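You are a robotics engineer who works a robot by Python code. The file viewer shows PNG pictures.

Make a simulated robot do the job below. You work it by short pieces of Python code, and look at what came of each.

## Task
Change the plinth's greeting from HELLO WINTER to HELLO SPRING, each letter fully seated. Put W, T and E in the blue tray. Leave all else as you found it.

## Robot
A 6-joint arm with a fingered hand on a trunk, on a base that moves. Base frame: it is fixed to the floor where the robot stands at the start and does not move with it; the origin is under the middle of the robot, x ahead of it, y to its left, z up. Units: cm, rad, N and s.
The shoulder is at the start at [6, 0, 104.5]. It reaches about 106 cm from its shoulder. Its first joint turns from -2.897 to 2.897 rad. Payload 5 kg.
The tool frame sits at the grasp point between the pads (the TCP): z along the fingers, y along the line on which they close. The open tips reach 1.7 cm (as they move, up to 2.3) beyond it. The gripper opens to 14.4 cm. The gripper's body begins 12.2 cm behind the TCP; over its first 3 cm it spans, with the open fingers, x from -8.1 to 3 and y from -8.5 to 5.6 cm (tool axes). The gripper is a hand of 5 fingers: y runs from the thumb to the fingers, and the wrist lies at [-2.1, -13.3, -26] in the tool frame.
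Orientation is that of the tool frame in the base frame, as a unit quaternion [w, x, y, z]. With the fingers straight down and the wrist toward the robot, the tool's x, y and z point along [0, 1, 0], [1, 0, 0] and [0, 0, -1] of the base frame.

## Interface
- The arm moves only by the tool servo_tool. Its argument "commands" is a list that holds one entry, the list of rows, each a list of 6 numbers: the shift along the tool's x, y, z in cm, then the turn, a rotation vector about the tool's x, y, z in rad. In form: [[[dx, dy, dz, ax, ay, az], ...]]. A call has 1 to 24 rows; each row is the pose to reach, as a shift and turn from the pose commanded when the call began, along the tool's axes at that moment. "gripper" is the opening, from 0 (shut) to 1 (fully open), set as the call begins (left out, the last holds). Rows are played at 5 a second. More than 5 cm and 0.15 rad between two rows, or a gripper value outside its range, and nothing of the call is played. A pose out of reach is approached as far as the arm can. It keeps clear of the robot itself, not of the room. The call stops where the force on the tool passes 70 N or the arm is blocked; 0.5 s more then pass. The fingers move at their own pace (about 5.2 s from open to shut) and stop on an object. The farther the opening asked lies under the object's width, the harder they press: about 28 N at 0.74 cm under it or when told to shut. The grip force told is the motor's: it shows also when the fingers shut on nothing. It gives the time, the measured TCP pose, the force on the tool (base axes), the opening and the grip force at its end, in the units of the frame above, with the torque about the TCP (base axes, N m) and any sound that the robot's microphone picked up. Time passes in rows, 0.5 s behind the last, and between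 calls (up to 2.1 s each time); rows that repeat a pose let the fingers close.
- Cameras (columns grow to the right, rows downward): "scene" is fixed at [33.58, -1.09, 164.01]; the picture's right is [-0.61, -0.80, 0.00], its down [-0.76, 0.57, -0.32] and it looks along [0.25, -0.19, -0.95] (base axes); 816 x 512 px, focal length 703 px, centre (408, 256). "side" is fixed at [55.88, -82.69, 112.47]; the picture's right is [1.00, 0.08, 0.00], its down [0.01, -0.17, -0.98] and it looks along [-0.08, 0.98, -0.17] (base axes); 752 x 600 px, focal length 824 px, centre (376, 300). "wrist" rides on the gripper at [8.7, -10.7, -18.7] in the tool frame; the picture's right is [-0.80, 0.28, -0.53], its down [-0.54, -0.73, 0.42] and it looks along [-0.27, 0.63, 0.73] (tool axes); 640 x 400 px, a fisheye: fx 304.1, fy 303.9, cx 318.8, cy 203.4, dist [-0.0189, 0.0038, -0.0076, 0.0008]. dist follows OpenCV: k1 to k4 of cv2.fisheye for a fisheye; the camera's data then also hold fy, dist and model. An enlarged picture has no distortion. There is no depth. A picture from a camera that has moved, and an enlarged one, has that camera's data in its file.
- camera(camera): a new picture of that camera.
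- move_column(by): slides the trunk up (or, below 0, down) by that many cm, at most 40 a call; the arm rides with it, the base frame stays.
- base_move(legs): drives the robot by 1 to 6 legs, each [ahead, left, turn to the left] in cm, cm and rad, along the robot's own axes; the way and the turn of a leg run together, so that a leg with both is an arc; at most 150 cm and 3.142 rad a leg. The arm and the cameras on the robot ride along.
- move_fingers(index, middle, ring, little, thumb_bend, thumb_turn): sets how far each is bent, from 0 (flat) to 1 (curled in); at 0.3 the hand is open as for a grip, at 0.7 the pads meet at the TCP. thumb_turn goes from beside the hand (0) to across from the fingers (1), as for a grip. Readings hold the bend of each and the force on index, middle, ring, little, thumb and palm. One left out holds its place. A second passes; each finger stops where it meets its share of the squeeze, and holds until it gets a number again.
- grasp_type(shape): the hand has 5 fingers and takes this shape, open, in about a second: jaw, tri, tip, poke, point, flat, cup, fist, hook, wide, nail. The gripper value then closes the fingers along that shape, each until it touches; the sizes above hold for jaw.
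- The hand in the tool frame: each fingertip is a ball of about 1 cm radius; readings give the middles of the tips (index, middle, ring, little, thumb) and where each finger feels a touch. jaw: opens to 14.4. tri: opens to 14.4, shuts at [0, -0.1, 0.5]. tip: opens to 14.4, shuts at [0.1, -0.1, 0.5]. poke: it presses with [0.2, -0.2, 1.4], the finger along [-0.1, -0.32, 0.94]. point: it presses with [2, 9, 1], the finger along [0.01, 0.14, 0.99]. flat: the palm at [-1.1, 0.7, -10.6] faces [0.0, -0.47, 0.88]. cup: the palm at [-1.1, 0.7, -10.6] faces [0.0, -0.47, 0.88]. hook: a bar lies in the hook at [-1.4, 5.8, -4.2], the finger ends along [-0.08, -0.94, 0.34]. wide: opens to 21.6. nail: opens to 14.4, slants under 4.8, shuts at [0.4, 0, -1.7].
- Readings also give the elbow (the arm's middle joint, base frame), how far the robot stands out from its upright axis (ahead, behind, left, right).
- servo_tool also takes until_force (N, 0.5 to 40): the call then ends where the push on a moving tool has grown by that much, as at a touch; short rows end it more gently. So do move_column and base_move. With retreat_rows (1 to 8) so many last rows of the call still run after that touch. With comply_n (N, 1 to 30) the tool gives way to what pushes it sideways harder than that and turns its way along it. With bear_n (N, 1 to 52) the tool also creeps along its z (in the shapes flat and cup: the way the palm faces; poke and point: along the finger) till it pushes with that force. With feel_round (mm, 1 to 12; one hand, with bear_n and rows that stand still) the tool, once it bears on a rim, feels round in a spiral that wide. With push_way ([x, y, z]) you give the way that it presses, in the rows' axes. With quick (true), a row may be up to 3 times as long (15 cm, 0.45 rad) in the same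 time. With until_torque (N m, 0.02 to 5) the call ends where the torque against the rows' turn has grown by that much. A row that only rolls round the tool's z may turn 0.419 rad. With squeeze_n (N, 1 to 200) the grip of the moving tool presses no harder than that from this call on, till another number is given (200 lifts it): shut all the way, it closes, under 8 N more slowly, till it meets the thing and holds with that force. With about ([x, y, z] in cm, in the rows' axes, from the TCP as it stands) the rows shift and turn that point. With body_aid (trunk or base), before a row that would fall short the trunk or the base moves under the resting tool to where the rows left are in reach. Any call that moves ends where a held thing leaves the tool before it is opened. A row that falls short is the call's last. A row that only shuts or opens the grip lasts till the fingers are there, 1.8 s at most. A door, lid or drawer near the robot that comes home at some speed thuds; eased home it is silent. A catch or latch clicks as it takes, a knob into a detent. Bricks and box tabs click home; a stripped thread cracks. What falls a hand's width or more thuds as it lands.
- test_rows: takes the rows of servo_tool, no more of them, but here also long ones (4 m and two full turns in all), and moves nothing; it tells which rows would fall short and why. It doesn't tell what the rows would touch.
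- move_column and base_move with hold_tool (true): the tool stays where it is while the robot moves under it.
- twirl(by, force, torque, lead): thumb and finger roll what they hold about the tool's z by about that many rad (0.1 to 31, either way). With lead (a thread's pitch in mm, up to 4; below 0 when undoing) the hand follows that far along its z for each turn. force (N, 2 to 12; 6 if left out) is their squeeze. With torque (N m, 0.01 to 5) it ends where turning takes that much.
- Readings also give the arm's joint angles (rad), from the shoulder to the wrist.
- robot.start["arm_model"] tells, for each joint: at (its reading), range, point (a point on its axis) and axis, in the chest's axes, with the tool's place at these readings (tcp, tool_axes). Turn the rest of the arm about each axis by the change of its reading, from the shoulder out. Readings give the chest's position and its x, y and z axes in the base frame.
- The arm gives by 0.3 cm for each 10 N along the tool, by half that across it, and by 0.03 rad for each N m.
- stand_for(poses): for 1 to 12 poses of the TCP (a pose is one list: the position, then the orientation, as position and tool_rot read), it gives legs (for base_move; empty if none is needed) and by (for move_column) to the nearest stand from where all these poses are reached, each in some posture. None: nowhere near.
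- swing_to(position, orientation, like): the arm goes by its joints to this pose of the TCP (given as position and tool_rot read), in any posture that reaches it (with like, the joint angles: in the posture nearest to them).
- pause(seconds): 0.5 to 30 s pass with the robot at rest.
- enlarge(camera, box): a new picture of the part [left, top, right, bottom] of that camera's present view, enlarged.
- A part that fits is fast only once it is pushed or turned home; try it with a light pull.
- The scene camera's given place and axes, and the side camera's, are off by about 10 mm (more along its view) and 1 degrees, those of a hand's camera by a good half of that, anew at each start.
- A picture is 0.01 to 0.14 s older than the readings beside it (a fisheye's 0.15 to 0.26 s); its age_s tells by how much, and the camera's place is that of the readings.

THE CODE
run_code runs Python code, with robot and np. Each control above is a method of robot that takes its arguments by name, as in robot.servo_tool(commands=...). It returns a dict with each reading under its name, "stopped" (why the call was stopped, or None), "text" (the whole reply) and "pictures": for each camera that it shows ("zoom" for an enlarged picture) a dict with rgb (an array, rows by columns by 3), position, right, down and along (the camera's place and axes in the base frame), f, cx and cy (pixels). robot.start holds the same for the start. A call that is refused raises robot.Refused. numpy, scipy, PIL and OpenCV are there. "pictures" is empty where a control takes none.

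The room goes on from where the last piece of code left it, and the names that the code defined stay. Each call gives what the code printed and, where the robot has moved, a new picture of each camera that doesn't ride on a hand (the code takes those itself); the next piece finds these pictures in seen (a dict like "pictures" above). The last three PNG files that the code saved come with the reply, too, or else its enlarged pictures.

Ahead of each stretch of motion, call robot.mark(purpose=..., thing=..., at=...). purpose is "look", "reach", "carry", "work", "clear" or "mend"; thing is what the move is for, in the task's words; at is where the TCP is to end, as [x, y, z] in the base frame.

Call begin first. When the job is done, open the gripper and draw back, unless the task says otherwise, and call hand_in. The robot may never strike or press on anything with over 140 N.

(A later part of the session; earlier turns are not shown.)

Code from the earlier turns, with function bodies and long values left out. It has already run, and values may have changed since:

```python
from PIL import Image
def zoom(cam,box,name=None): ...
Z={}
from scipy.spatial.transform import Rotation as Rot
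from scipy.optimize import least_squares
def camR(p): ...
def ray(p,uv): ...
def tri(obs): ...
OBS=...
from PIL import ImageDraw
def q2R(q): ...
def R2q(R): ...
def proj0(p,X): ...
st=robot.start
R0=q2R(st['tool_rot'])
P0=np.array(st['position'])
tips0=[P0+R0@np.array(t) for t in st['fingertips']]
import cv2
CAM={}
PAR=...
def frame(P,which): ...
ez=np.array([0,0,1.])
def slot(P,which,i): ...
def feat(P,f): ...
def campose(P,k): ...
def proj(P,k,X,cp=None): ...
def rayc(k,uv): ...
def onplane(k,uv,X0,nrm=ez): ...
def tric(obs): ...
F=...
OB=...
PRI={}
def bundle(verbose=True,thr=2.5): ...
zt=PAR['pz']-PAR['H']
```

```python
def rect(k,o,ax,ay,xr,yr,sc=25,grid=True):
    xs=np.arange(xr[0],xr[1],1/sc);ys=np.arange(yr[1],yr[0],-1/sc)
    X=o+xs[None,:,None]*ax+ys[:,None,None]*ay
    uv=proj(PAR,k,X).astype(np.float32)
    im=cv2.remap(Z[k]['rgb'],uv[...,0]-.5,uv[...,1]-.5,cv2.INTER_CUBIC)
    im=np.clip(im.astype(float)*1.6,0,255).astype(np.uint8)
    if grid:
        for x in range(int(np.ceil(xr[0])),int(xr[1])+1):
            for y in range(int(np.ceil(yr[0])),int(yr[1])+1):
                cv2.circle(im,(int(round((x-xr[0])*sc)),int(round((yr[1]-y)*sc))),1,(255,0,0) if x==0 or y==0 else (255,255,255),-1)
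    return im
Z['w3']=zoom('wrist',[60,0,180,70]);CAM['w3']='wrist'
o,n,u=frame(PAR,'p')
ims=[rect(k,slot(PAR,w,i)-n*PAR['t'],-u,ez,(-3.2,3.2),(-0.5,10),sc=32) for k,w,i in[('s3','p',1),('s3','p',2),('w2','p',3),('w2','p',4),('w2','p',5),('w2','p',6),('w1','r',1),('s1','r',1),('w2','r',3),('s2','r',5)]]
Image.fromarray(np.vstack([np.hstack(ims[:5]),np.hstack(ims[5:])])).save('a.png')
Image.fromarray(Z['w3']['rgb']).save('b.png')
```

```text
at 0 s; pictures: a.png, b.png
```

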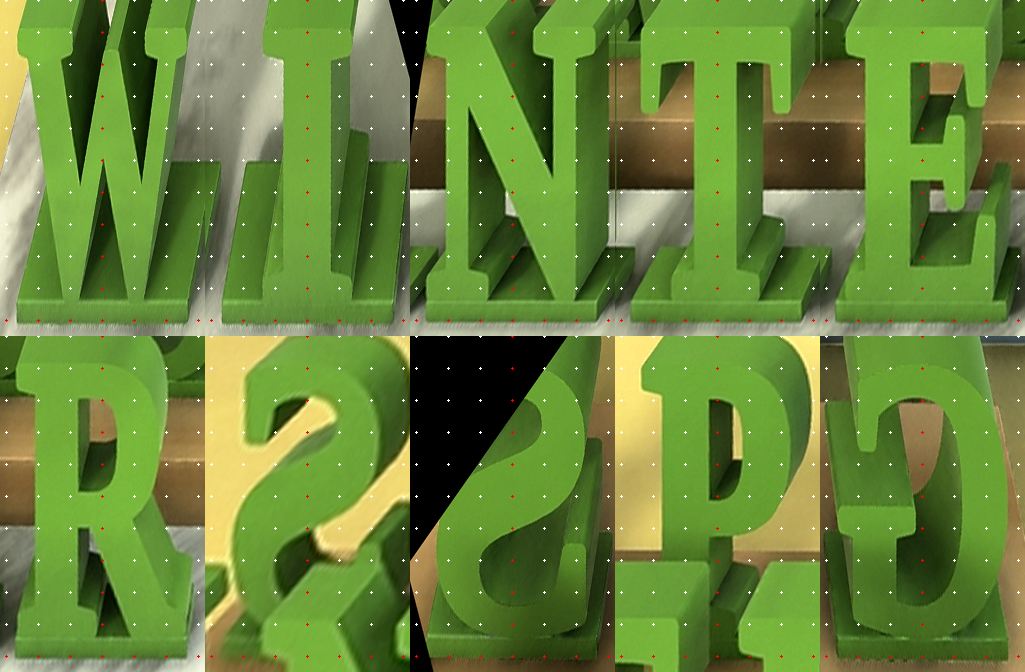

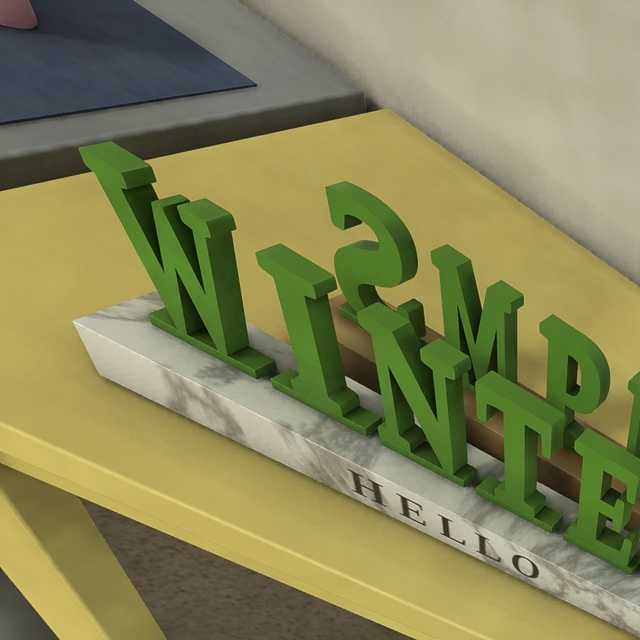

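```python
AM=st['arm_model'];J=[0,1,3,4,5,6]
ax=np.array(AM['axis']);pt=np.array(AM['point']);at=np.array(AM['at']);rg=np.array(AM['range'])
def rv(v): return cv2.Rodrigues(np.array(v,float))[0]
def fk(q):
    R=np.eye(3);t=np.zeros(3);A=[];Pp=[]
    for j in J:
        a=ax[j]/np.linalg.norm(ax[j]);A.append(R@a);Pp.append(R@pt[j]+t)
        Rj=rv(a*(q[j]-at[j]));t=t+R@(pt[j]-Rj@pt[j]);R=R@Rj
    return R@np.array(AM['tcp'])+t,R@np.array(AM['tool_axes']).T,np.array(A),np.array(Pp)
def ik(p,Rt,q,stand):
    Rb=rv([0,0,stand[2]]);p=Rb.T@(np.array(p)-[stand[0],stand[1],stand[3]]);Rt=Rb.T@Rt
    q=np.array(q,float)
    for it in range(40):
        x,R,A,Pp=fk(q);e=np.r_[(p-x)/30,cv2.Rodrigues(Rt@R.T)[0].ravel()]
        Jm=np.vstack([np.cross(A,x-Pp).T/30,A.T])
        if np.linalg.norm(e)<1e-3: break
        dq=Jm.T@np.linalg.solve(Jm@Jm.T+1e-3*np.eye(6),e);q[J]+=dq*min(1,.3/np.abs(dq).max())
    return q,np.linalg.norm(e),np.linalg.svd(Jm)[1][-1]
RD=np.array([[0,1,0],[1,0,0],[0,0,-1.]])
def Rtool(yaw,roll=0,pitch=0): return rv([0,0,yaw])@RD@rv([0,roll,0])@rv([pitch,0,0])
def margin(q): return min(min(q[j]-rg[j][0],rg[j][1]-q[j]) for j in J)
def trace(way,stand,q=None,N=8):
    q=at.copy() if q is None else q;m=9;sm=9;em=0;qs=[]
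    for a,b in zip(way[:-1],way[1:]):
        for s in np.linspace(0,1,N+1)[1:]:
            w=np.array(a)*(1-s)+np.array(b)*s
            q,e,sv=ik(w[:3],Rtool(*w[3:]),q,stand);m=min(m,margin(q));sm=min(sm,sv);em=max(em,e)
        qs.append(q.copy())
    return round(m,2),round(sm,2),round(em,3),qs
yw=PAR['pyaw']
for stand in [(18,8,0,104.5),(18,8,0,116),(20,0,0,116),(20,0,0,104.5),(23,-10,0,116),(14,20,0,116)]:
    s0=[38.43+stand[0],-33.37+stand[1],stand[3]+.5,0,0]
    W=lambda w,i,h,dy=0:[*(slot(PAR,w,i)+ez*h),yw+dy,0]
    print(stand)
    r=trace([s0,W('p',1,15),W('p',1,6),W('p',6,6),[96,-6,100,yw,0],[106,-2,82,yw,0],[106,-2,82,yw,.6]],stand);print('  basic',r[:3],r[3][1].round(2),r[3][-1].round(2))
    for i,j in((1,1),(5,6)):
        for d in(np.pi,-np.pi):
            r1=trace([s0,W('r',i,18),W('r',i,18,d),W('r',i,6,d)],stand);r2=trace([s0,W('r',i,20),W('p',j,20,d),W('p',j,6,d)],stand)
            print('  ',i,round(d),'flip at rack',r1[:3],'flip at plinth',r2[:3],r2[3][-1].round(2))
```

```text
(18, 8, 0, 104.5)
  basic (np.float64(0.03), np.float64(0.03), np.float64(0.053)) [-0.37 -0.17  0.    2.53 -0.57  0.19  0.58] [ 0.38  1.4   0.    0.38  0.47  1.4  -1.06]
   1 3 flip at rack (np.float64(-1.33), np.float64(0.09), np.float64(0.001)) flip at plinth (np.float64(-0.94), np.float64(0.21), np.float64(0.001)) [-0.38  0.5   0.    1.66 -0.56  1.97 -3.67]
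   1 -3 flip at rack (np.float64(0.03), np.float64(0.09), np.float64(0.001)) flip at plinth (np.float64(0.32), np.float64(0.21), np.float64(0.001)) [-0.38  0.5   0.    1.66 -0.56  1.97  2.62]
   5 3 flip at rack (np.float64(-2.05), np.float64(0.01), np.float64(0.102)) flip at plinth (np.float64(-1.5), np.float64(0.13), np.float64(0.0)) [ 0.15  0.6   0.    1.51 -0.89  2.01 -4.13]
   5 -3 flip at rack (np.float64(-0.24), np.float64(0.01), np.float64(0.017)) flip at plinth (np.float64(0.38), np.float64(0.22), np.float64(0.001)) [ 0.15  0.6   0.    1.51 -0.89  2.01  2.15]
(18, 8, 0, 116)
  basic (np.float64(-3.01), np.float64(0.03), np.float64(0.088)) [-0.37  0.18  0.    2.56 -2.89  0.3   2.86] [ 0.38  1.55  0.    0.36 -5.73  1.29  5.15]
   1 3 flip at rack (np.float64(-0.91), np.float64(0.07), np.float64(0.001)) flip at plinth (np.float64(-0.7), np.float64(0.1), np.float64(0.001)) [-0.38  0.69  0.    1.69 -0.42  1.68 -3.55]
   1 -3 flip at rack (np.float64(0.19), np.float64(0.07), np.float64(0.001)) flip at plinth (np.float64(0.21), np.float64(0.1), np.float64(0.001)) [-0.38  0.69  0.    1.69 -0.42  1.68  2.74]
   5 3 flip at rack (np.float64(-1.39), np.float64(0.1), np.float64(0.001)) flip at plinth (np.float64(-1.18), np.float64(0.21), np.float64(0.001)) [ 0.15  0.77  0.    1.54 -0.76  1.73 -3.95]
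   5 -3 flip at rack (np.float64(0.44), np.float64(0.1), np.float64(0.001)) flip at plinth (np.float64(0.48), np.float64(0.12), np.float64(0.001)) [ 0.15  0.77  0.    1.54 -0.76  1.73  2.33]
(20, 0, 0, 116)
  basic (np.float64(-3.0), np.float64(0.09), np.float64(0.001)) [-0.63  0.22  0.    2.5  -2.33  0.35  2.5 ] [ 0.29  1.42  0.    0.62 -5.6   1.14  5.12]
   1 3 flip at rack (np.float64(-0.82), np.float64(0.09), np.float64(0.001)) flip at plinth (np.float64(-0.58), np.float64(0.11), np.float64(0.001)) [-0.52  0.73  0.    1.63 -0.34  1.7  -3.45]
   1 -3 flip at rack (np.float64(0.14), np.float64(0.09), np.float64(0.001)) flip at plinth (np.float64(0.16), np.float64(0.11), np.float64(0.001)) [-0.52  0.73  0.    1.63 -0.34  1.7   2.83]
   5 3 flip at rack (np.float64(-1.21), np.float64(0.15), np.float64(0.001)) flip at plinth (np.float64(-1.05), np.float64(0.17), np.float64(0.001)) [ 0.02  0.71  0.    1.65 -0.67  1.69 -3.83]
   5 -3 flip at rack (np.float64(0.38), np.float64(0.09), np.float64(0.001)) flip at plinth (np.float64(0.4), np.float64(0.1), np.float64(0.001)) [ 0.02  0.71  0.    1.65 -0.67  1.69  2.45]
(20, 0, 0, 104.5)
  basic (np.float64(0.03), np.float64(0.05), np.float64(0.001)) [-0.63 -0.11  0.    2.47 -1.03  0.34  1.17] [ 0.29  1.2   0.    0.75  0.61  1.2  -1.1 ]
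   1 3 flip at rack (np.float64(-1.27), np.float64(0.06), np.float64(0.001)) flip at plinth (np.float64(-0.8), np.float64(0.2), np.float64(0.001)) [-0.52  0.55  0.    1.6  -0.48  1.98 -3.55]
   1 -3 flip at rack (np.float64(-0.05), np.float64(0.06), np.float64(0.001)) flip at plinth (np.float64(0.26), np.float64(0.2), np.float64(0.001)) [-0.52  0.55  0.    1.6  -0.48  1.98  2.73]
   5 3 flip at rack (np.float64(-1.73), np.float64(0.0), np.float64(0.012)) flip at plinth (np.float64(-1.35), np.float64(0.2), np.float64(0.0)) [ 0.02  0.53  0.    1.62 -0.8   1.98 -4.  ]
   5 -3 flip at rack (np.float64(-0.04), np.float64(0.06), np.float64(0.001)) flip at plinth (np.float64(0.4), np.float64(0.22), np.float64(0.001)) [ 0.02  0.53  0.    1.62 -0.8   1.98  2.28]
(23, -10, 0, 116)
  basic (np.float64(-3.09), np.float64(0.06), np.float64(0.001)) [-0.9   0.31  0.    2.36 -1.84  0.45  2.19] [ 0.16  1.2   0.    1.05 -5.35  0.91  5.01]
   1 3 flip at rack (np.float64(-0.71), np.float64(0.09), np.float64(0.001)) flip at plinth (np.float64(-0.44), np.float64(0.11), np.float64(0.001)) [-0.69  0.8   0.    1.49 -0.27  1.74 -3.34]
   1 -3 flip at rack (np.float64(0.08), np.float64(0.12), np.float64(0.001)) flip at plinth (np.float64(0.06), np.float64(0.14), np.float64(0.001)) [-0.69  0.8   0.    1.49 -0.27  1.74  2.94]
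   5 3 flip at rack (np.float64(-1.02), np.float64(0.09), np.float64(0.001)) flip at plinth (np.float64(-0.88), np.float64(0.11), np.float64(0.001)) [-0.16  0.67  0.    1.74 -0.54  1.66 -3.69]
   5 -3 flip at rack (np.float64(0.26), np.float64(0.09), np.float64(0.001)) flip at plinth (np.float64(0.28), np.float64(0.11), np.float64(0.001)) [-0.16  0.67  0.    1.74 -0.54  1.66  2.59]
(14, 20, 0, 116)
  basic (np.float64(0.06), np.float64(0.03), np.float64(0.33)) [ 0.04  0.22  0.    2.51  2.4   0.31 -2.8 ] [ 0.49  1.51  0.    0.4   0.5   1.31 -1.17]
   1 3 flip at rack (np.float64(-1.13), np.float64(0.11), np.float64(0.001)) flip at plinth (np.float64(-0.9), np.float64(0.13), np.float64(0.001)) [-0.16  0.71  0.    1.67 -0.56  1.7  -3.71]
   1 -3 flip at rack (np.float64(0.32), np.float64(0.1), np.float64(0.001)) flip at plinth (np.float64(0.34), np.float64(0.12), np.float64(0.001)) [-0.16  0.71  0.    1.67 -0.56  1.7   2.57]
   5 3 flip at rack (np.float64(-2.75), np.float64(0.0), np.float64(0.116)) flip at plinth (np.float64(-1.44), np.float64(0.08), np.float64(0.001)) [ 0.32  0.95  0.    1.22 -0.92  1.87 -4.19]
   5 -3 flip at rack (np.float64(-0.84), np.float64(0.0), np.float64(0.034)) flip at plinth (np.float64(0.57), np.float64(0.15), np.float64(0.001)) [ 0.32  0.95  0.    1.22 -0.92  1.87  2.1 ]
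at 0 s; pictures: none, as the robot has not moved
```

```python
out=[]
for bx,by in[(18,-8),(22,-8),(19,0),(21,0),(18,8),(24,-16)]:
  for bz in(88,93,98,104.5):
    stand=(bx,by,0,bz)
    s0=[38.43+bx,-33.37+by,104,0,0]
    r=trace([s0,W('p',1,17),W('p',1,6),W('p',6,6),W('p',6,20),[97,-6,100,yw,0],[105,-3,82,yw,0],[105,-3,82,yw,.5]],stand,N=5)
    r1=trace([s0,W('r',1,20),W('r',1,6),W('r',1,20),W('p',1,20,-np.pi),W('p',1,6,-np.pi)],stand,N=6)
    r2=trace([s0,W('r',5,20),W('r',5,6),W('r',5,20),W('p',6,20,-np.pi),W('p',6,6,-np.pi)],stand,N=6)
    print(stand,np.array(r[:3]),np.array(r1[:3]),np.array(r2[:3]),r[3][1].round(2))
```

```text
(18, -8, 0, 88) [0.36  0.17  0.001] [-0.64   0.01   0.401] [-0.72   0.     0.224] [-0.77 -0.15  0.    2.06 -0.7   0.84  0.6 ]
(18, -8, 0, 93) [0.28  0.18  0.001] [-0.55   0.01   0.213] [-0.55  0.01  0.14] [-0.77 -0.11  0.    2.15 -0.75  0.71  0.74]
(18, -8, 0, 98) [0.2   0.13  0.001] [-0.52  0.02  0.13] [-1.17   0.     0.008] [-0.77 -0.05  0.    2.21 -0.84  0.58  0.92]
(18, -8, 0, 104.5) [0.09  0.06  0.001] [-0.     0.08   0.001] [0.3   0.11  0.001] [-0.77  0.07  0.    2.27 -1.08  0.44  1.26]
(22, -8, 0, 88) [0.27  0.22  0.001] [-0.82  0.    0.34] [-0.49   0.03   0.269] [-0.85 -0.23  0.    2.14 -0.76  0.89  0.68]
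(22, -8, 0, 93) [0.18  0.18  0.001] [-0.25   0.03   0.215] [-0.19   0.04   0.117] [-0.85 -0.19  0.    2.22 -0.81  0.75  0.82]
(22, -8, 0, 98) [0.1   0.13  0.001] [-1.22   0.05   0.078] [0.02  0.12  0.001] [-0.85 -0.12  0.    2.29 -0.9   0.63  1.01]
(22, -8, 0, 104.5) [0.03  0.06  0.001] [0.17 0.14 0.  ] [0.4   0.1   0.001] [-0.85 -0.    0.    2.36 -1.13  0.49  1.35]
(19, 0, 0, 88) [0.3  0.15 0.  ] [-0.4    0.05   0.322] [-0.26   0.05   0.218] [-0.61 -0.33  0.    2.21 -0.57  0.79  0.39]
(19, 0, 0, 93) [0.2   0.18  0.001] [-1.04  0.03  0.14] [-1.04  0.01  0.1 ] [-0.61 -0.28  0.    2.3  -0.6   0.64  0.52]
(19, 0, 0, 98) [0.13  0.13  0.001] [-1.22   0.     0.006] [-0.04  0.09  0.  ] [-0.61 -0.21  0.    2.38 -0.69  0.49  0.71]
(19, 0, 0, 104.5) [0.05  0.05  0.001] [0.26  0.09  0.001] [0.38 0.15 0.  ] [-0.61 -0.09  0.    2.45 -1.01  0.32  1.14]
(21, 0, 0, 88) [0.25  0.2   0.001] [-0.26   0.03   0.291] [-0.25   0.03   0.217] [-0.65 -0.38  0.    2.25 -0.6   0.81  0.43]
(21, 0, 0, 93) [0.16  0.17  0.001] [-0.5    0.02   0.144] [-0.49  0.01  0.09] [-0.65 -0.33  0.    2.34 -0.64  0.67  0.57]
(21, 0, 0, 98) [0.08 0.13 0.  ] [-1.26e+00  7.00e-02  1.00e-03] [0.06 0.13 0.  ] [-0.65 -0.26  0.    2.42 -0.73  0.52  0.76]
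(21, 0, 0, 104.5) [0.    0.05  0.001] [0.24  0.09  0.001] [0.43  0.14  0.001] [-0.65 -0.13  0.    2.49 -1.04  0.35  1.19]
(18, 8, 0, 88) [0.08  0.03  0.053] [-0.28   0.     0.271] [-0.22   0.02   0.251] [-0.37 -0.42  0.    2.28 -0.33  0.74  0.03]
(18, 8, 0, 93) [0.18  0.04  0.021] [-0.41   0.04   0.117] [-1.04   0.05   0.118] [-0.37 -0.37  0.    2.38 -0.32  0.58  0.11]
(18, 8, 0, 98) [0.11  0.    0.003] [0.02  0.12  0.001] [-0.01   0.09   0.001] [-0.37 -0.3   0.    2.45 -0.34  0.41  0.23]
(18, 8, 0, 104.5) [0.03  0.04  0.001] [0.31  0.07  0.001] [0.38 0.2  0.  ] [-0.37 -0.17  0.    2.53 -0.57  0.19  0.58]
(24, -16, 0, 88) [0.27  0.21  0.001] [-0.75   0.01   0.451] [-0.56  0.01  0.21] [-1.01 -0.08  0.    1.99 -0.87  0.98  0.84]
(24, -16, 0, 93) [0.18  0.18  0.001] [-0.46   0.     0.298] [-1.07   0.04   0.117] [-1.01 -0.04  0.    2.07 -0.91  0.86  0.98]
(24, -16, 0, 98) [0.1   0.13  0.001] [-0.5    0.     0.161] [0.03  0.12  0.001] [-1.01  0.02  0.    2.14 -0.98  0.75  1.15]
(24, -16, 0, 104.5) [0.02  0.06  0.001] [-1.35e+00  2.00e-02  1.00e-03] [0.33  0.07  0.001] [-1.01  0.13  0.    2.2  -1.14  0.62  1.42]
at 0 s; pictures: none, as the robot has not moved
```

```python
Z['w4']=zoom('wrist',[90,250,290,400],'a.png');CAM['w4']='wrist'
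Z['s6']=zoom('scene',[380,260,780,512],'b.png');CAM['s6']='scene'
```

```text
at 0 s; pictures: a.png, b.png
```

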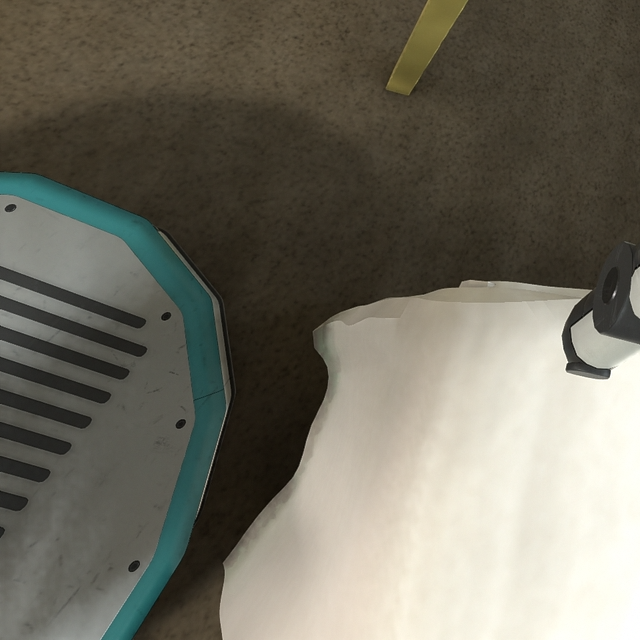

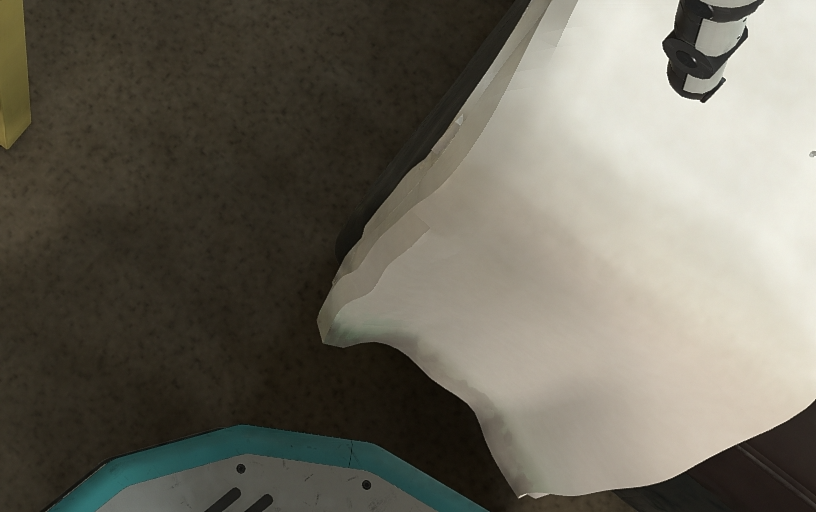

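```python
print('cloth corner',tric([('w4',(313,332)),('s6',(322,342))]))
print('cloth 2',tric([('w4',(223,566)),('s6',(520,497))]))
print('cloth 3',tric([('w4',(462,283)),('s6',(433,150))]))
print('screw',tric([('w4',(166,316)),('s6',(241,468))]),tric([('w4',(180,424)),('s6',(366,485))]))
print('leg',tric([('w4',(388,90)),('s6',(8,149))]))
for z in (0,20,40): print(z,[onplane('w4',uv,z).round(1) for uv in[(313,332),(328,380),(300,465),(223,566),(236,385),(220,295)]])
```

```text
cloth corner (array([ 27.05777273, -30.99216501,  13.56941907]), array([0.14, 0.14]))
cloth 2 (array([  4.19596389, -36.55663998,  15.90590485]), array([0.12, 0.12]))
cloth 3 (array([ 34.91681413, -37.94192301,  58.80728274]), array([0.05, 0.05]))
screw (array([ 23.61334479, -15.23339802,  27.05668563]), array([0.05, 0.05])) (array([ 15.63098517, -23.41857638,  26.96191353]), array([0.06, 0.06]))
leg (array([ 65.74220707, -18.67945384,  -1.11689962]), array([0.09, 0.09]))
0 [array([ 26.8, -31.7,   0. ]), array([ 22. , -37.7,   0. ]), array([ 12. , -40.5,   0. ]), array([  0.6, -38.3,   0. ]), array([ 17.9, -26.4,   0. ]), array([ 26.9, -16.9,   0. ])]
20 [array([ 27. , -30.6,  20. ]), array([ 22.9, -35.6,  20. ]), array([ 14.6, -38. ,  20. ]), array([  5. , -36.1,  20. ]), array([ 19.5, -26.1,  20. ]), array([ 27. , -18.1,  20. ])]
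40 [array([ 27.1, -29.5,  40. ]), array([ 23.9, -33.5,  40. ]), array([ 17.1, -35.4,  40. ]), array([  9.4, -33.9,  40. ]), array([ 21.1, -25.9,  40. ]), array([ 27.2, -19.4,  40. ])]
at 0 s; pictures: none, as the robot has not moved
```

```python
o,n,u=frame(PAR,'p')
NU=lambda a,b,z: n*a+u*b+ez*z
print('tray nu',[(round(np.array(p)@n,1),round(np.array(p)@u,1)) for p in[(88.8,3.1,0),(93.2,-16.2,0),(113.3,8.5,0)]], o@n,o@u)
for stand in[(19,6,0,95),(18,6,0,95),(20,6,0,95)]:
    s0=[38.43+stand[0],-33.37+stand[1],95.5,0,0]
    way=[s0,W('p',1,13),W('p',1,6),W('p',1,19),[*NU(102,-29,100),yw,.3],[*NU(102,-28,87),yw,.6],[*NU(102,-31,81.5),yw,0.1],[*NU(102,-31,95),yw,0],W('p',4,13),W('p',4,7),W('p',6,7),W('p',6,20),W('p',3,20)]
    q=None;print(stand)
    for a,b in zip(way[:-1],way[1:]):
        r=trace([a,b],stand,q);q=r[3][-1];print('  ',np.array(r[:3]),q.round(2))
```

```text
tray nu [(np.float64(87.1), np.float64(-17.5)), (np.float64(86.9), np.float64(-37.3)), (np.float64(112.2), np.float64(-17.9))] 67.85248717292542 -6.968612164252154
(19, 6, 0, 95)
   [0.17  0.21  0.001] [-0.45 -0.42  0.    2.29 -0.41  0.76  0.14]
   [0.15  0.17  0.001] [-0.45 -0.35  0.    2.41 -0.42  0.54  0.29]
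   [0.18 0.18 0.  ] [-0.45 -0.44  0.    2.16 -0.42  0.93  0.05]
   [0.14  0.09  0.087] [ 0.32  1.1   0.    0.18  0.04  1.67 -0.9 ]
   [0.12  0.09  0.079] [ 0.38  1.33  0.    0.16  0.31  1.66 -0.94]
   [-0.42   0.01   0.032] [ 0.28  1.61  0.   -0.39 -0.12  1.66 -0.95]
   [-0.41   0.12   0.001] [ 0.25  1.28  0.   -0.12 -0.22  1.67 -0.96]
   [-1.9    0.02   0.448] [ 0.21  1.95  0.   -1.87 -1.16  3.1  -1.63]
   [-2.     0.11   0.435] [ 0.19  2.15  0.   -1.97 -1.21  3.1  -1.67]
   [-1.99   0.11   0.312] [ 0.49  2.1   0.   -1.77 -1.02  3.1  -1.82]
   [-1.79   0.12   0.382] [ 0.51  1.71  0.   -1.53 -0.95  3.1  -1.74]
   [-1.79   0.12   0.623] [ 0.03  1.71  0.   -1.76 -1.32  3.1  -1.59]
(18, 6, 0, 95)
   [0.18 0.21 0.  ] [-0.43 -0.39  0.    2.27 -0.39  0.74  0.13]
   [0.18  0.17  0.001] [-0.43 -0.32  0.    2.39 -0.41  0.52  0.27]
   [0.2  0.18 0.  ] [-0.43 -0.42  0.    2.14 -0.41  0.92  0.03]
   [0.06 0.06 0.11] [ 0.32  1.15  0.    0.09  0.02  1.71 -0.89]
   [0.06  0.06  0.102] [ 0.38  1.37  0.    0.09  0.3   1.68 -0.92]
   [-0.33   0.     0.059] [ 0.28  1.57  0.   -0.3  -0.09  1.6  -0.94]
   [-0.32   0.04   0.001] [ 0.25  1.17  0.    0.11 -0.15  1.54 -0.93]
   [-1.86   0.06   0.432] [ 0.2   1.92  0.   -1.82 -0.97  2.96 -1.42]
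   [-1.97   0.05   0.419] [ 0.18  2.12  0.   -1.93 -1.04  2.96 -1.48]
   [-1.95   0.05   0.294] [ 0.47  2.08  0.   -1.74 -0.87  2.96 -1.66]
   [-1.76   0.06   0.343] [ 0.49  1.7   0.   -1.5  -0.78  2.96 -1.55]
   [-1.75   0.05   0.597] [ 0.03  1.68  0.   -1.71 -1.03  2.96 -1.31]
(20, 6, 0, 95)
   [0.16  0.21  0.001] [-0.46 -0.45  0.    2.31 -0.42  0.77  0.16]
   [0.13  0.17  0.001] [-0.46 -0.38  0.    2.44 -0.44  0.55  0.31]
   [0.16 0.18 0.  ] [-0.46 -0.47  0.    2.18 -0.44  0.95  0.06]
   [0.22  0.09  0.065] [ 0.32  1.05  0.    0.25  0.06  1.65 -0.92]
   [0.22  0.02  0.056] [ 0.39  1.27  0.    0.27  0.34  1.62 -0.98]
   [0.25 0.03 0.  ] [ 0.29  0.93  0.    0.88  0.24  1.   -1.  ]
   [0.62  0.15  0.001] [ 0.26  0.87  0.    0.65 -0.01  1.25 -0.91]
   [0.3  0.25 0.  ] [ 0.18 -0.39  0.    2.27  0.17  0.81 -0.84]
   [0.19  0.2   0.001] [ 0.18 -0.34  0.    2.38  0.31  0.64 -0.91]
   [0.21  0.21  0.001] [ 0.49 -0.14  0.    2.2   0.47  0.79 -1.38]
   [0.39 0.29 0.  ] [ 0.49 -0.22  0.    1.96  0.2   1.12 -1.22]
   [0.41 0.26 0.  ] [-0.02 -0.48  0.    2.15 -0.09  0.97 -0.54]
at 0 s; pictures: none, as the robot has not moved
```

```python
def show(way,stand,q=None):
    print(stand)
    for a,b in zip(way[:-1],way[1:]):
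        r=trace([a,b],stand,q);q=r[3][-1];print('  ',np.array(r[:3]),q.round(2))
for stand in[(23,6,0,91),(23,6,0,94)]:
    s0=[38.43+stand[0],-33.37+stand[1],95.5,0,0]
    show([s0,W('p',1,13),W('p',1,6),W('p',1,19),[*NU(90,-22,101),yw,.2],[*NU(102,-26,87),yw,.4],[*NU(104,-30,81.5),yw,0.],[*NU(102,-30,92),yw,0],W('p',4,13),W('p',4,7),W('p',6,7),W('p',6,20),W('p',3,20),W('p',3,6),W('p',2,7)],stand)
for stand in[(23,6,0,97),(23,6,0,101)]:
    s0=[38.43+stand[0],-33.37+stand[1],101,0,0]
    show([s0,W('r',1,13),W('r',1,6),W('r',1,16),W('p',1,14,-np.pi),W('p',1,6,-np.pi),W('p',1,14,-np.pi),W('r',5,14),W('r',5,8),W('r',5,16),W('p',6,15,-np.pi),W('p',6,8,-np.pi)],stand)
```

```text
(23, 6, 0, 91)
   [0.21  0.22  0.001] [-0.51 -0.55  0.    2.28 -0.48  0.93  0.14]
   [0.14  0.2   0.001] [-0.51 -0.52  0.    2.43 -0.47  0.72  0.27]
   [0.17 0.21 0.  ] [-0.51 -0.55  0.    2.13 -0.5   1.1   0.05]
   [0.47 0.27 0.  ] [ 0.31  0.29  0.    1.32  0.17  1.28 -0.98]
   [0.85 0.21 0.  ] [ 0.33  0.83  0.    0.88  0.34  1.31 -1.02]
   [0.86 0.22 0.  ] [ 0.24  0.79  0.    1.02  0.16  0.92 -0.92]
   [0.88  0.22  0.001] [ 0.25  0.7   0.    0.91  0.04  1.14 -0.91]
   [0.32 0.26 0.  ] [ 0.2  -0.5   0.    2.25  0.09  0.97 -0.85]
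   [0.19 0.23 0.  ] [ 0.2  -0.47  0.    2.37  0.2   0.79 -0.88]
   [0.21 0.24 0.  ] [ 0.53 -0.25  0.    2.2   0.38  0.93 -1.36]
   [0.39 0.32 0.  ] [ 0.53 -0.3   0.    1.92  0.14  1.26 -1.25]
   [0.45 0.27 0.  ] [-0.03 -0.56  0.    2.11 -0.15  1.12 -0.56]
   [0.13 0.19 0.  ] [-0.03 -0.53  0.    2.44  0.03  0.71 -0.53]
   [0.13  0.19  0.001] [-0.27 -0.56  0.    2.43 -0.23  0.73 -0.13]
(23, 6, 0, 94)
   [0.14  0.21  0.001] [-0.51 -0.54  0.    2.34 -0.47  0.85  0.19]
   [0.08  0.18  0.001] [-0.51 -0.48  0.    2.48 -0.49  0.63  0.35]
   [0.11 0.19 0.  ] [-0.51 -0.55  0.    2.21 -0.49  1.02  0.09]
   [0.4  0.26 0.  ] [ 0.31  0.29  0.    1.4   0.22  1.2  -0.99]
   [0.91 0.23 0.  ] [ 0.33  0.84  0.    0.94  0.39  1.25 -1.04]
   [0.92 0.23 0.  ] [ 0.24  0.81  0.    1.06  0.2   0.85 -0.94]
   [0.95  0.23  0.001] [ 0.25  0.69  0.    0.99  0.08  1.06 -0.92]
   [0.25 0.25 0.  ] [ 0.2  -0.49  0.    2.31  0.14  0.88 -0.86]
   [0.14 0.21 0.  ] [ 0.2  -0.45  0.    2.43  0.27  0.7  -0.91]
   [0.15 0.22 0.  ] [ 0.53 -0.22  0.    2.25  0.45  0.85 -1.41]
   [0.34 0.3  0.  ] [ 0.53 -0.3   0.    2.    0.19  1.18 -1.27]
   [0.38 0.26 0.  ] [-0.03 -0.57  0.    2.19 -0.12  1.04 -0.54]
   [0.07 0.17 0.  ] [-0.03 -0.5   0.    2.49  0.09  0.61 -0.54]
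   [0.07  0.17  0.001] [-0.27 -0.53  0.    2.49 -0.2   0.63 -0.09]
(23, 6, 0, 97)
   [0.28 0.21 0.  ] [-0.33 -0.17  0.    2.15 -0.28  0.61  0.03]
   [0.32  0.14  0.001] [-0.33 -0.08  0.    2.25 -0.28  0.39  0.15]
   [0.33  0.16  0.001] [-0.33 -0.19  0.    2.09 -0.29  0.7  -0.01]
   [0.38  0.25  0.001] [-0.45  0.25  0.    1.63 -0.8   2.44  2.42]
   [0.4   0.29  0.001] [-0.45  0.32  0.    1.74 -0.6   2.13  2.6 ]
   [0.42  0.28  0.001] [-0.45  0.25  0.    1.63 -0.8   2.43  2.43]
   [0.42  0.22  0.001] [ 0.35  0.01  0.    1.94  0.32  0.82 -1.12]
   [0.54 0.25 0.  ] [ 0.35  0.07  0.    2.02  0.47  0.68 -1.21]
   [0.56  0.26  0.001] [ 0.35 -0.    0.    1.9   0.28  0.87 -1.1 ]
   [0.39  0.24  0.001] [ 0.13  0.31  0.    1.52 -1.19  2.47  1.81]
   [0.43  0.25  0.001] [ 0.13  0.36  0.    1.63 -0.99  2.2   2.03]
(23, 6, 0, 101)
   [0.2  0.17 0.  ] [-0.33 -0.13  0.    2.21 -0.27  0.49  0.09]
   [0.28  0.1   0.001] [-0.33 -0.02  0.    2.29 -0.33  0.27  0.27]
   [0.29  0.11  0.001] [-0.33 -0.16  0.    2.16 -0.27  0.58  0.05]
   [0.39  0.28  0.001] [-0.45  0.28  0.    1.69 -0.69  2.27  2.52]
   [0.34 0.33 0.  ] [-0.45  0.36  0.    1.78 -0.53  2.    2.66]
   [0.35  0.32  0.001] [-0.45  0.28  0.    1.69 -0.69  2.27  2.53]
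   [0.36  0.18  0.001] [ 0.35  0.05  0.    2.    0.41  0.72 -1.18]
   [0.5   0.22  0.001] [ 0.35  0.13  0.    2.07  0.6   0.59 -1.31]
   [0.51  0.23  0.001] [ 0.35  0.03  0.    1.97  0.36  0.77 -1.15]
   [0.45  0.21  0.001] [ 0.13  0.33  0.    1.59 -1.07  2.31  1.95]
   [0.59 0.3  0.  ] [ 0.13  0.4   0.    1.68 -0.91  2.07  2.13]
at 0 s; pictures: none, as the robot has not moved
```

```python
LAST={}
def rep(r,full=False):
    global LAST
    LAST=r
    ks=['t','position','tool_rot','wrist_force','torque','grip_width','grip_force','finger forces','fingertips','joint angles']
    print(r['text'] if full else ' | '.join(f'{k}: {r.get(k)}' for k in ks)+f" | stopped: {r['stopped']}")
    ex=[k for k in r if k not in st and k not in('text','pictures')]
    if ex and not full: print({k:r[k] for k in ex})
    return r
robot.mark(purpose='reach',thing='letter W',at=list((slot(PAR,'p',1)+ez*13).round(1)))
rep(robot.base_move(legs=[[22.5,6,0]]),True)
if LAST['stopped'] is None:
    rep(robot.move_column(by=-10))
    rep(robot.grasp_type(shape='tip'),True)
```

```text
t: 2.0
position: [60.93, -27.41, 104.99]
tool_rot: [0.0, 0.706, 0.708, 0.001]
wrist_force: [-0.3, 0.6, -0.7]
torque: [0.02, 0.0, -0.02]
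grip_width: 14.35
grip_force: 0.0
shape: jaw
bend: [0.3, 0.3, 0.3, 0.3, 0.3, 0.97]
finger forces: [0.1, 0.1, 0.1, 0.0, 0.1, 0.0]
fingertips: [[0.9, 8.09, 0.57], [-1.58, 8.22, 0.62], [-3.81, 8.2, 0.03], [-6.04, 8.02, -2.62], [0.08, -8.32, 0.32]]
joint angles: [1.077, -0.106, 0.0, 1.995, 0.339, 1.203, -1.698]
elbow: [28.12, 5.88, 140.09]
trunk travel left (down, up): [-45.4, 13.6]
robot x, y, heading: [22.21, 5.91, 0.001]
stands out: [49.2, 31.9, 31.9, 42.3]
chest position: [22.26, 5.99, 104.47]
chest axes: [[1.0, 0.0029, -0.0002], [-0.0029, 1.0, 0.0004], [0.0002, -0.0004, 1.0]]
t: 3.8 | position: [60.63, -27.33, 95.08] | tool_rot: [0.0, 0.706, 0.708, 0.001] | wrist_force: [0.1, 0.2, -0.2] | torque: [0.0, 0.03, 0.0] | grip_width: 14.35 | grip_force: 0.1 | finger forces: [0.0, 0.0, 0.0, 0.0, 0.0, 0.0] | fingertips: [[0.9, 8.09, 0.57], [-1.58, 8.22, 0.62], [-3.81, 8.2, 0.03], [-6.04, 8.02, -2.62], [0.08, -8.32, 0.32]] | joint angles: [1.079, -0.108, 0.0, 1.991, 0.337, 1.208, -1.7] | stopped: None
t: 4.7
position: [60.69, -27.38, 94.96]
tool_rot: [0.0, 0.706, 0.708, 0.001]
wrist_force: [0.7, 0.3, 0.9]
torque: [-0.02, -0.01, 0.0]
grip_width: 13.58
grip_force: 0.1
shape: tip
bend: [0.31, 0.92, 0.93, 0.93, 0.31, 0.97]
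finger forces: [0.1, 0.1, 0.1, 0.0, 0.0, 0.0]
fingertips: [[0.15, 8.08, 0.44], [-1.22, -0.47, -6.52], [-3.52, -1.09, -7.32], [-5.27, -1.33, -8.09], [0.08, -8.32, 0.32]]
joint angles: [1.077, -0.108, 0.0, 1.995, 0.339, 1.203, -1.696]
elbow: [28.24, 5.79, 129.88]
trunk travel left (down, up): [-35.4, 23.6]
robot x, y, heading: [22.21, 5.91, 0.001]
stands out: [47.8, 31.9, 31.9, 42.3]
chest position: [22.18, 5.88, 94.45]
chest axes: [[1.0, 0.0029, -0.0001], [-0.0029, 1.0, 0.0004], [0.0001, -0.0004, 1.0]]
at 5 s; pictures: scene, side
```

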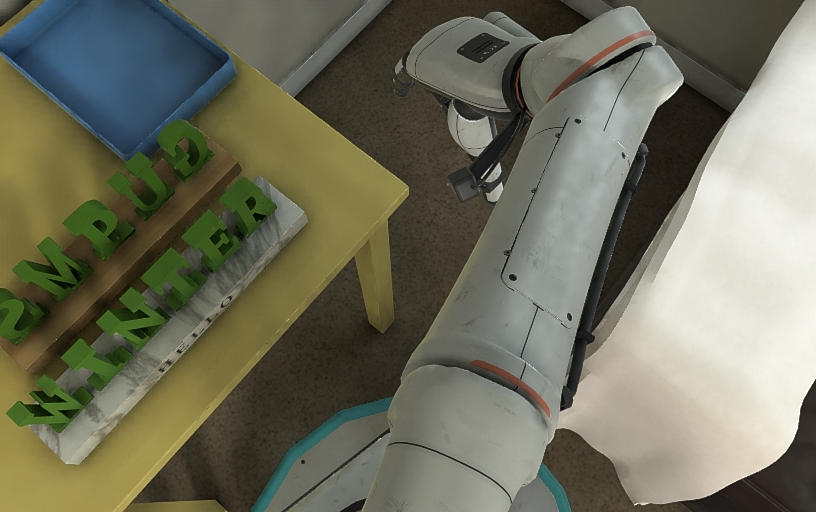

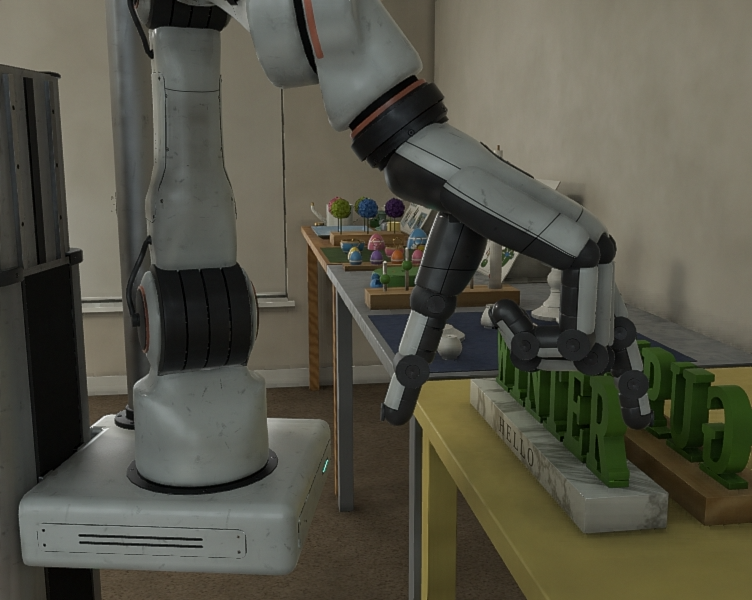

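```python
POSE={}
def snap(key,cam,box,name=None,tips=False):
    Z[key]=zoom(cam,box);CAM[key]=cam;POSE[key]=LAST
    if name: overlay(key,name,tips=tips,model=False)
def tipsW(r):
    R=q2R(r['tool_rot']);return [np.array(r['position'])+R@np.array(t) for t in r['fingertips']]
def overlay(key,name,tips=True,model=True,pts=[],gain=1.0):
    im=Image.fromarray(np.clip(Z[key]['rgb']*float(gain),0,255).astype(np.uint8));d=ImageDraw.Draw(im);cp=campose(PAR,key)
    if tips:
        T=tipsW(POSE[key])
        for t in(T[0],T[4]):
            uv=proj(PAR,key,t,cp);r=Z[key]['f']/((t-cp[0])@cp[1][:,2])
            d.ellipse([uv[0]-r,uv[1]-r,uv[0]+r,uv[1]+r],outline='red');print(key,'tip',uv.round(1),round(r,1))
    pts=list(pts)
    if model:
        for w,m in(('p',6),('r',5)):
            pts+=[feat(PAR,('box',w,a,b,c)) for a in(-1,1) for b in(-1,1) for c in(0,1)]
            pts+=[feat(PAR,('foot',w,i,-1,b,0)) for i in range(1,m+1) for b in(-1,1)]
    for X in pts:
        if (X-cp[0])@cp[1][:,2]>1:
            uv=proj(PAR,key,X,cp)-.5;d.ellipse([uv[0]-1.2,uv[1]-1.2,uv[0]+1.2,uv[1]+1.2],fill='red')
    im.save(name)
snap('hd2','side',[360,300,680,480],'a.png',True)
snap('hs2','scene',[370,50,610,210],'b.png',True)
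snap('w5','wrist',[130,70,400,390]);overlay('w5','c.png')
```

```text
hd2 tip [653.3 363. ] 34.6
hd2 tip [ 86.8 347.2] 33.8
hs2 tip [127.2 125. ] 28.2
hs2 tip [421.5 462.8] 29.7
w5 tip [466.7 248.6] 15.8
w5 tip [366.1 543.2] 25.0
at 7 s; pictures: a.png, b.png, c.png
```

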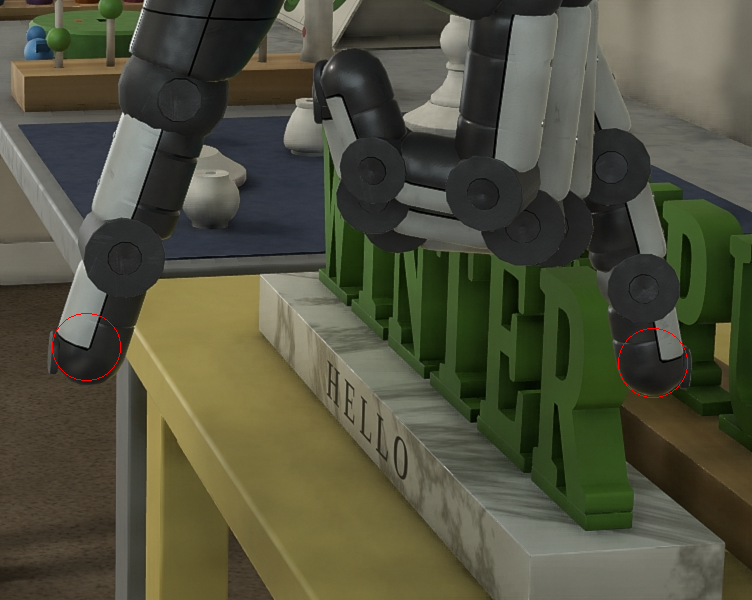

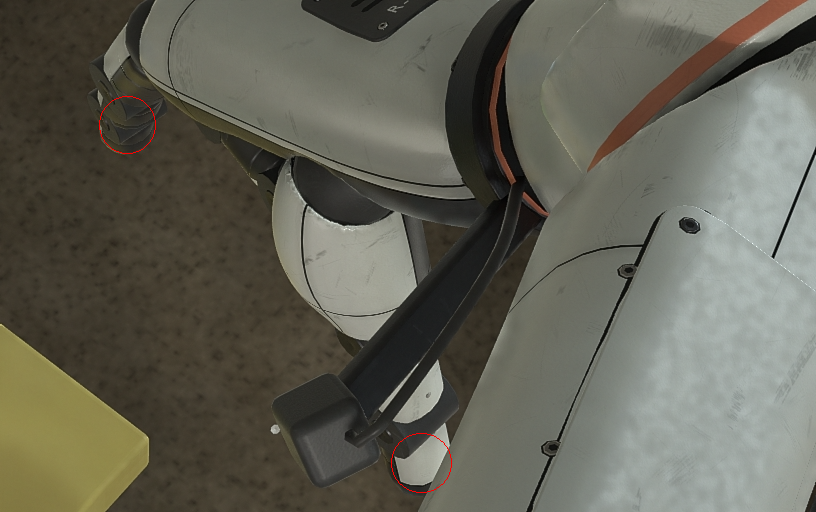

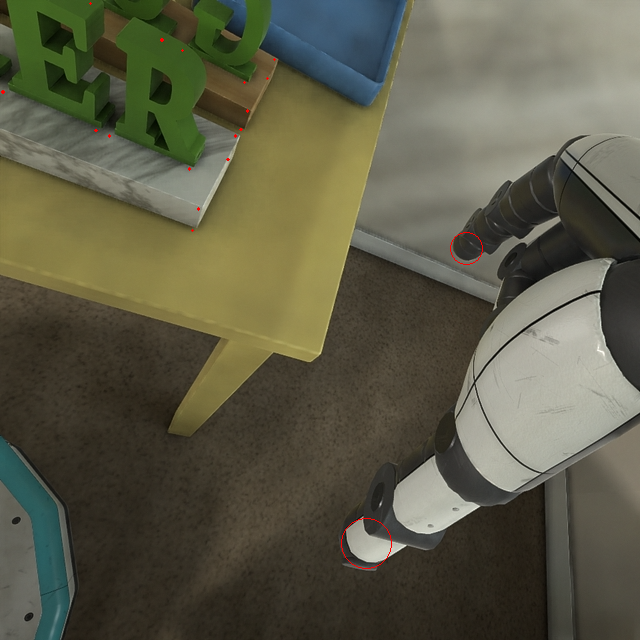

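```python
snap('w6','wrist',[110,85,250,190]);overlay('w6','a.png',tips=False,model=False)
snap('w7','wrist',[40,90,150,200]);overlay('w7','b.png',tips=False,model=False)
```

```text
at 10 s; pictures: a.png, b.png
```

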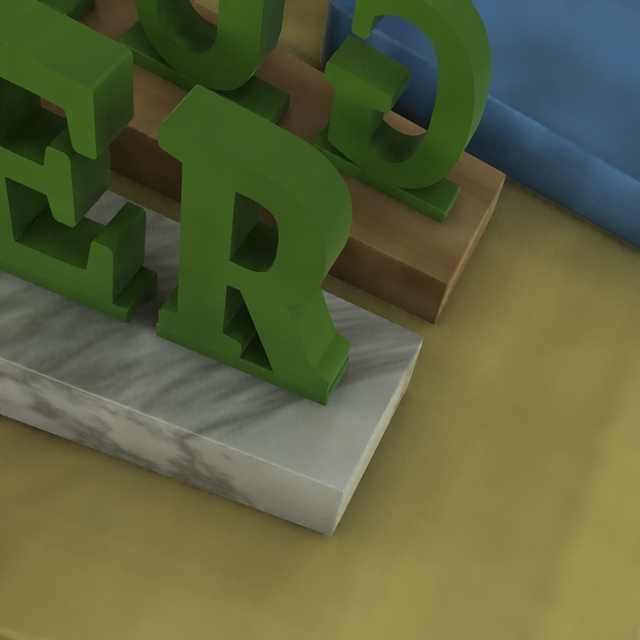

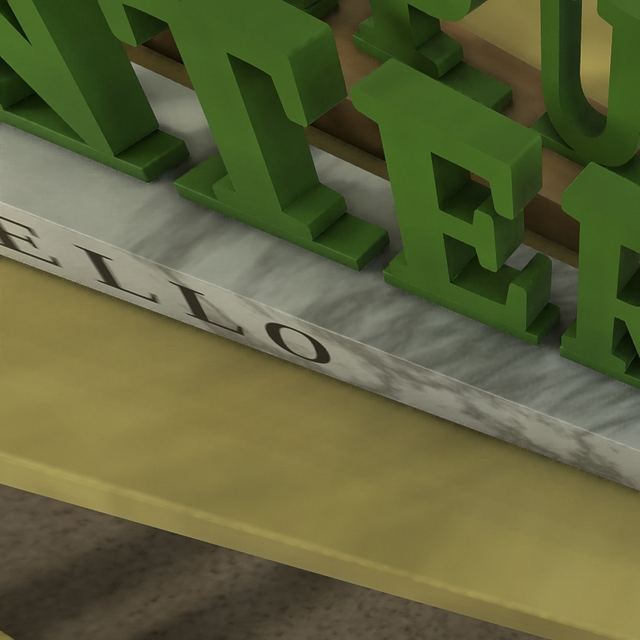

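```python
T=tipsW(POSE['hd2'])
OB+=[('w6',('box','p',-1,-1,1),(344,490),2),('w6',('box','p',-1,-1,0),(331,536),2),('w6',('box','p',1,-1,1),(424,336),2),('w6',('box','r',-1,-1,1),(446,285),2),('w6',('box','r',-1,-1,0),(435,323),2),('w6',('box','r',1,-1,1),(505,175),2),
('w6',('foot','p',6,-1,-1,0),(324,406),2),('w6',('foot','p',6,-1,1,0),(157,335),2),('w6',('foot','p',5,-1,-1,0),(127,323),2),('w6',('foot','r',5,-1,-1,0),(442,223),2),
('w7',('foot','p',5,-1,-1,0),(537,345),2),('w7',('foot','p',5,-1,1,0),(384,280),2),('w7',('foot','p',4,-1,-1,0),(359,270),2),('w7',('foot','p',3,-1,-1,0),(149,182),2),('w7',('foot','p',4,-1,1,1),(174,182),2),
('hd2',('abs',T[4]),(87,349),3),('hd2',('abs',T[0]),(651,361),3),('hs2',('abs',T[4]),(418,464),4),('w5',('abs',T[0]),(466.5,246),2),('w5',('abs',T[4]),(365,544),3)]
bundle()
o,n,u=frame(PAR,'p');yw=PAR['pyaw']
from scipy.spatial.transform import Slerp
CMD={'p':np.array(LAST['position']),'R':q2R(LAST['tool_rot'])}
def plan(way,blend=3.0,v=4.0,w=0.12,acc=1.3):
    # way: list of (pos,R); corners rounded; returns list of poses
    Ps=[CMD['p']]+[np.array(p,float) for p,_ in way];Rs=[CMD['R']]+[R for _,R in way]
    L=[max(np.linalg.norm(b-a),1e-6) for a,b in zip(Ps[:-1],Ps[1:])]
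    bl=[0]+[min(blend if np.isscalar(blend) else blend[i-1],L[i-1]*(1 if i==1 else .5),L[i]*(1 if i==len(L)-1 else .5)) for i in range(1,len(L))]+[0]
    D=[];S=[]
    for i in range(len(L)):
        d=(Ps[i+1]-Ps[i])/L[i]
        for s in np.linspace(bl[i],L[i]-bl[i+1],60): D.append(Ps[i]+d*s);S.append(i+s/L[i])
        if i<len(L)-1:
            d2=(Ps[i+2]-Ps[i+1])/L[i+1];b=bl[i+1]
            for t in np.linspace(0,1,30)[1:-1]:
                D.append(Ps[i+1]-d*b*(1-t)**2+d2*b*t*t);S.append(i+1-b/L[i]*(1-t)**2+b/L[i+1]*t*t)
    D=np.array(D);S=np.clip(S,0,len(L));sl=Slerp(range(len(Rs)),Rot.from_matrix(Rs));RR=sl(S)
    ds=np.maximum(np.linalg.norm(np.diff(D,axis=0),axis=1),(RR[1:]*RR[:-1].inv()).magnitude()*v/w);c=np.r_[0,np.cumsum(ds)];T=c[-1]
    N=1
    while True:
        k=np.arange(N);sp=np.minimum(v,acc*np.minimum(k+.7,N-k-.3))
        if sp.sum()>=T: break
        N+=1
    cc=np.cumsum(sp)*T/sp.sum()
    return [(np.array([np.interp(x,c,D[:,j]) for j in range(3)]),sl(np.interp(x,c,S)).as_matrix()) for x in cc]
def rows_of(poses): return [[*map(float,CMD['R'].T@(p-CMD['p'])),*map(float,Rot.from_matrix(CMD['R'].T@R).as_rotvec())] for p,R in poses]
def play(poses,quiet=False,**kw):
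    for i in range(0,len(poses),24):
        ch=poses[i:i+24]
        r=robot.servo_tool(commands=[rows_of(ch)],**kw);rep(r)
        if r['stopped'] or 'bear_n' in kw or 'comply_n' in kw:
            CMD['p']=np.array(r['position'])
            if r['stopped']: CMD['R']=q2R(r['tool_rot']) if Rot.from_matrix(CMD['R'].T@ch[-1][1]).magnitude()>1e-3 else CMD['R']; return r
            CMD['R']=ch[-1][1]
        else:
            CMD['p'],CMD['R']=ch[-1]
    print('  err',(np.array(r['position'])-CMD['p']).round(2),Rot.from_matrix(CMD['R'].T@q2R(r['tool_rot'])).as_rotvec().round(3))
    return r
def go(way,blend=3.0,v=4.0,w=.12,acc=1.3,**kw): return play(plan(way,blend,v,w,acc),**kw)
def mark(p,t,at): robot.mark(purpose=p,thing=t,at=[round(float(x),1) for x in at])
R_n=Rtool(yw)
tgt=slot(PAR,'p',1)-u*0.2+ez*12.5
ps=plan([(tgt+ez*2-u*4,R_n),(tgt,R_n)]);print(len(ps),robot.test_rows(commands=[rows_of(ps)])['text'])
mark('reach','letter W',tgt)
r=play(ps,gripper=0.38);print(r['pictures'].keys())
snap('w8','wrist',[170,110,400,340]);overlay('w8','a.png')
snap('hd3','side',[440,250,600,400],'b.png',True)
```

```text
px=68.295±0.120 py=9.126±0.152 pz=81.628±0.099 pyaw=0.222±0.003 L=20.083±0.068 D=3.977±0.019 H=3.439±0.029 n0=0.020±0.021 pitch=6.238±0.021 w=2.685±0.012 t=0.950±0.010 hf=0.650±0.027 hl=9.321±0.042 rx=80.363±0.148 ry=9.937±0.160 rz=80.860±0.113 ryaw=0.215±0.003 rL=18.064±0.062 rD=3.958±0.044 rn0=0.073±0.046 rpitch=7.031±0.025 scene0=-0.146±0.270 scene1=-0.752±0.224 scene2=-0.836±0.255 scene3=0.000±0.003 scene4=0.002±0.003 scene5=0.003±0.003 side0=-0.705±0.176 side1=0.024±0.089 side2=0.085±0.175 side3=-0.005±0.001 side4=0.008±0.003 side5=0.001±0.002 wrist0=0.245±0.084 wrist1=-0.474±0.079 wrist2=-0.637±0.129 wrist3=0.006±0.001 wrist4=0.008±0.002 wrist5=0.003±0.002 Tl=2.298±0.043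 Tr=-2.327±0.048 Wl=2.564±0.046
rms 0.770516062981214
d1 ('box', 'r', -1, -1, 0) (562, 541) [-1.2 -3.7]
hd ('abs', array([ 46.49370381, -39.44629619, 107.4971942 ])) (596, 361) [10.7  6.4]
hd2 ('abs', array([ 68.77015658, -27.20652853,  94.53165745])) (651, 361) [-7.6  1.2]
16 would fall short: row 6, 7, 8, 9, 10, 11, 12, 13, 14, 15, 16 (row 6: the arm would meet the robot's body; short by 2.1 cm and 0.017 rad; another posture of the arm reaches the last pose; with body_aid the robot looks for a place from which the rows are in reach)
fingertips at the last pose, as now bent (base frame): [[72.8, 26.1, 93.7], [64.8, 22.8, 100.8], [64.7, 20.6, 101.9], [64.9, 19.0, 102.8], [56.9, 22.4, 93.8]]
t: 13.3 | position: [62.4, -11.29, 95.36] | tool_rot: [0.0, 0.68, 0.733, -0.003] | wrist_force: [0.8, 0.1, 0.3] | torque: [-0.01, 0.02, 0.01] | grip_width: 5.97 | grip_force: 2.0 | finger forces: [0.0, 0.1, 0.1, 0.1, 0.0, 0.0] | fingertips: [[0.07, 3.61, 0.49], [-1.19, -0.52, -6.78], [-3.48, -0.98, -7.9], [-5.23, -1.17, -8.75], [0.07, -4.48, 0.43]] | joint angles: [0.77, -0.433, 0.0, 2.264, 0.29, 1.094, -1.401] | stopped: None
{'out of reach, approached as far as the arm can': "row 6 (row 6: the arm would meet the robot's body; short by 2.1 cm and 0.017 rad)", "joints allow a turn about the tool's z of": [0.0, -1.396]}
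  err [ -2.52 -35.44   1.23] [ 0.005 -0.004  0.147]
dict_keys([])
w8 tip [426.8 335.1] 27.8
w8 tip [351.3 558. ] 34.7
hd3 tip [532.5 416.3] 45.3
hd3 tip [165.7 411.9] 45.4
at 13 s; pictures: scene, side, a.png, b.png
```

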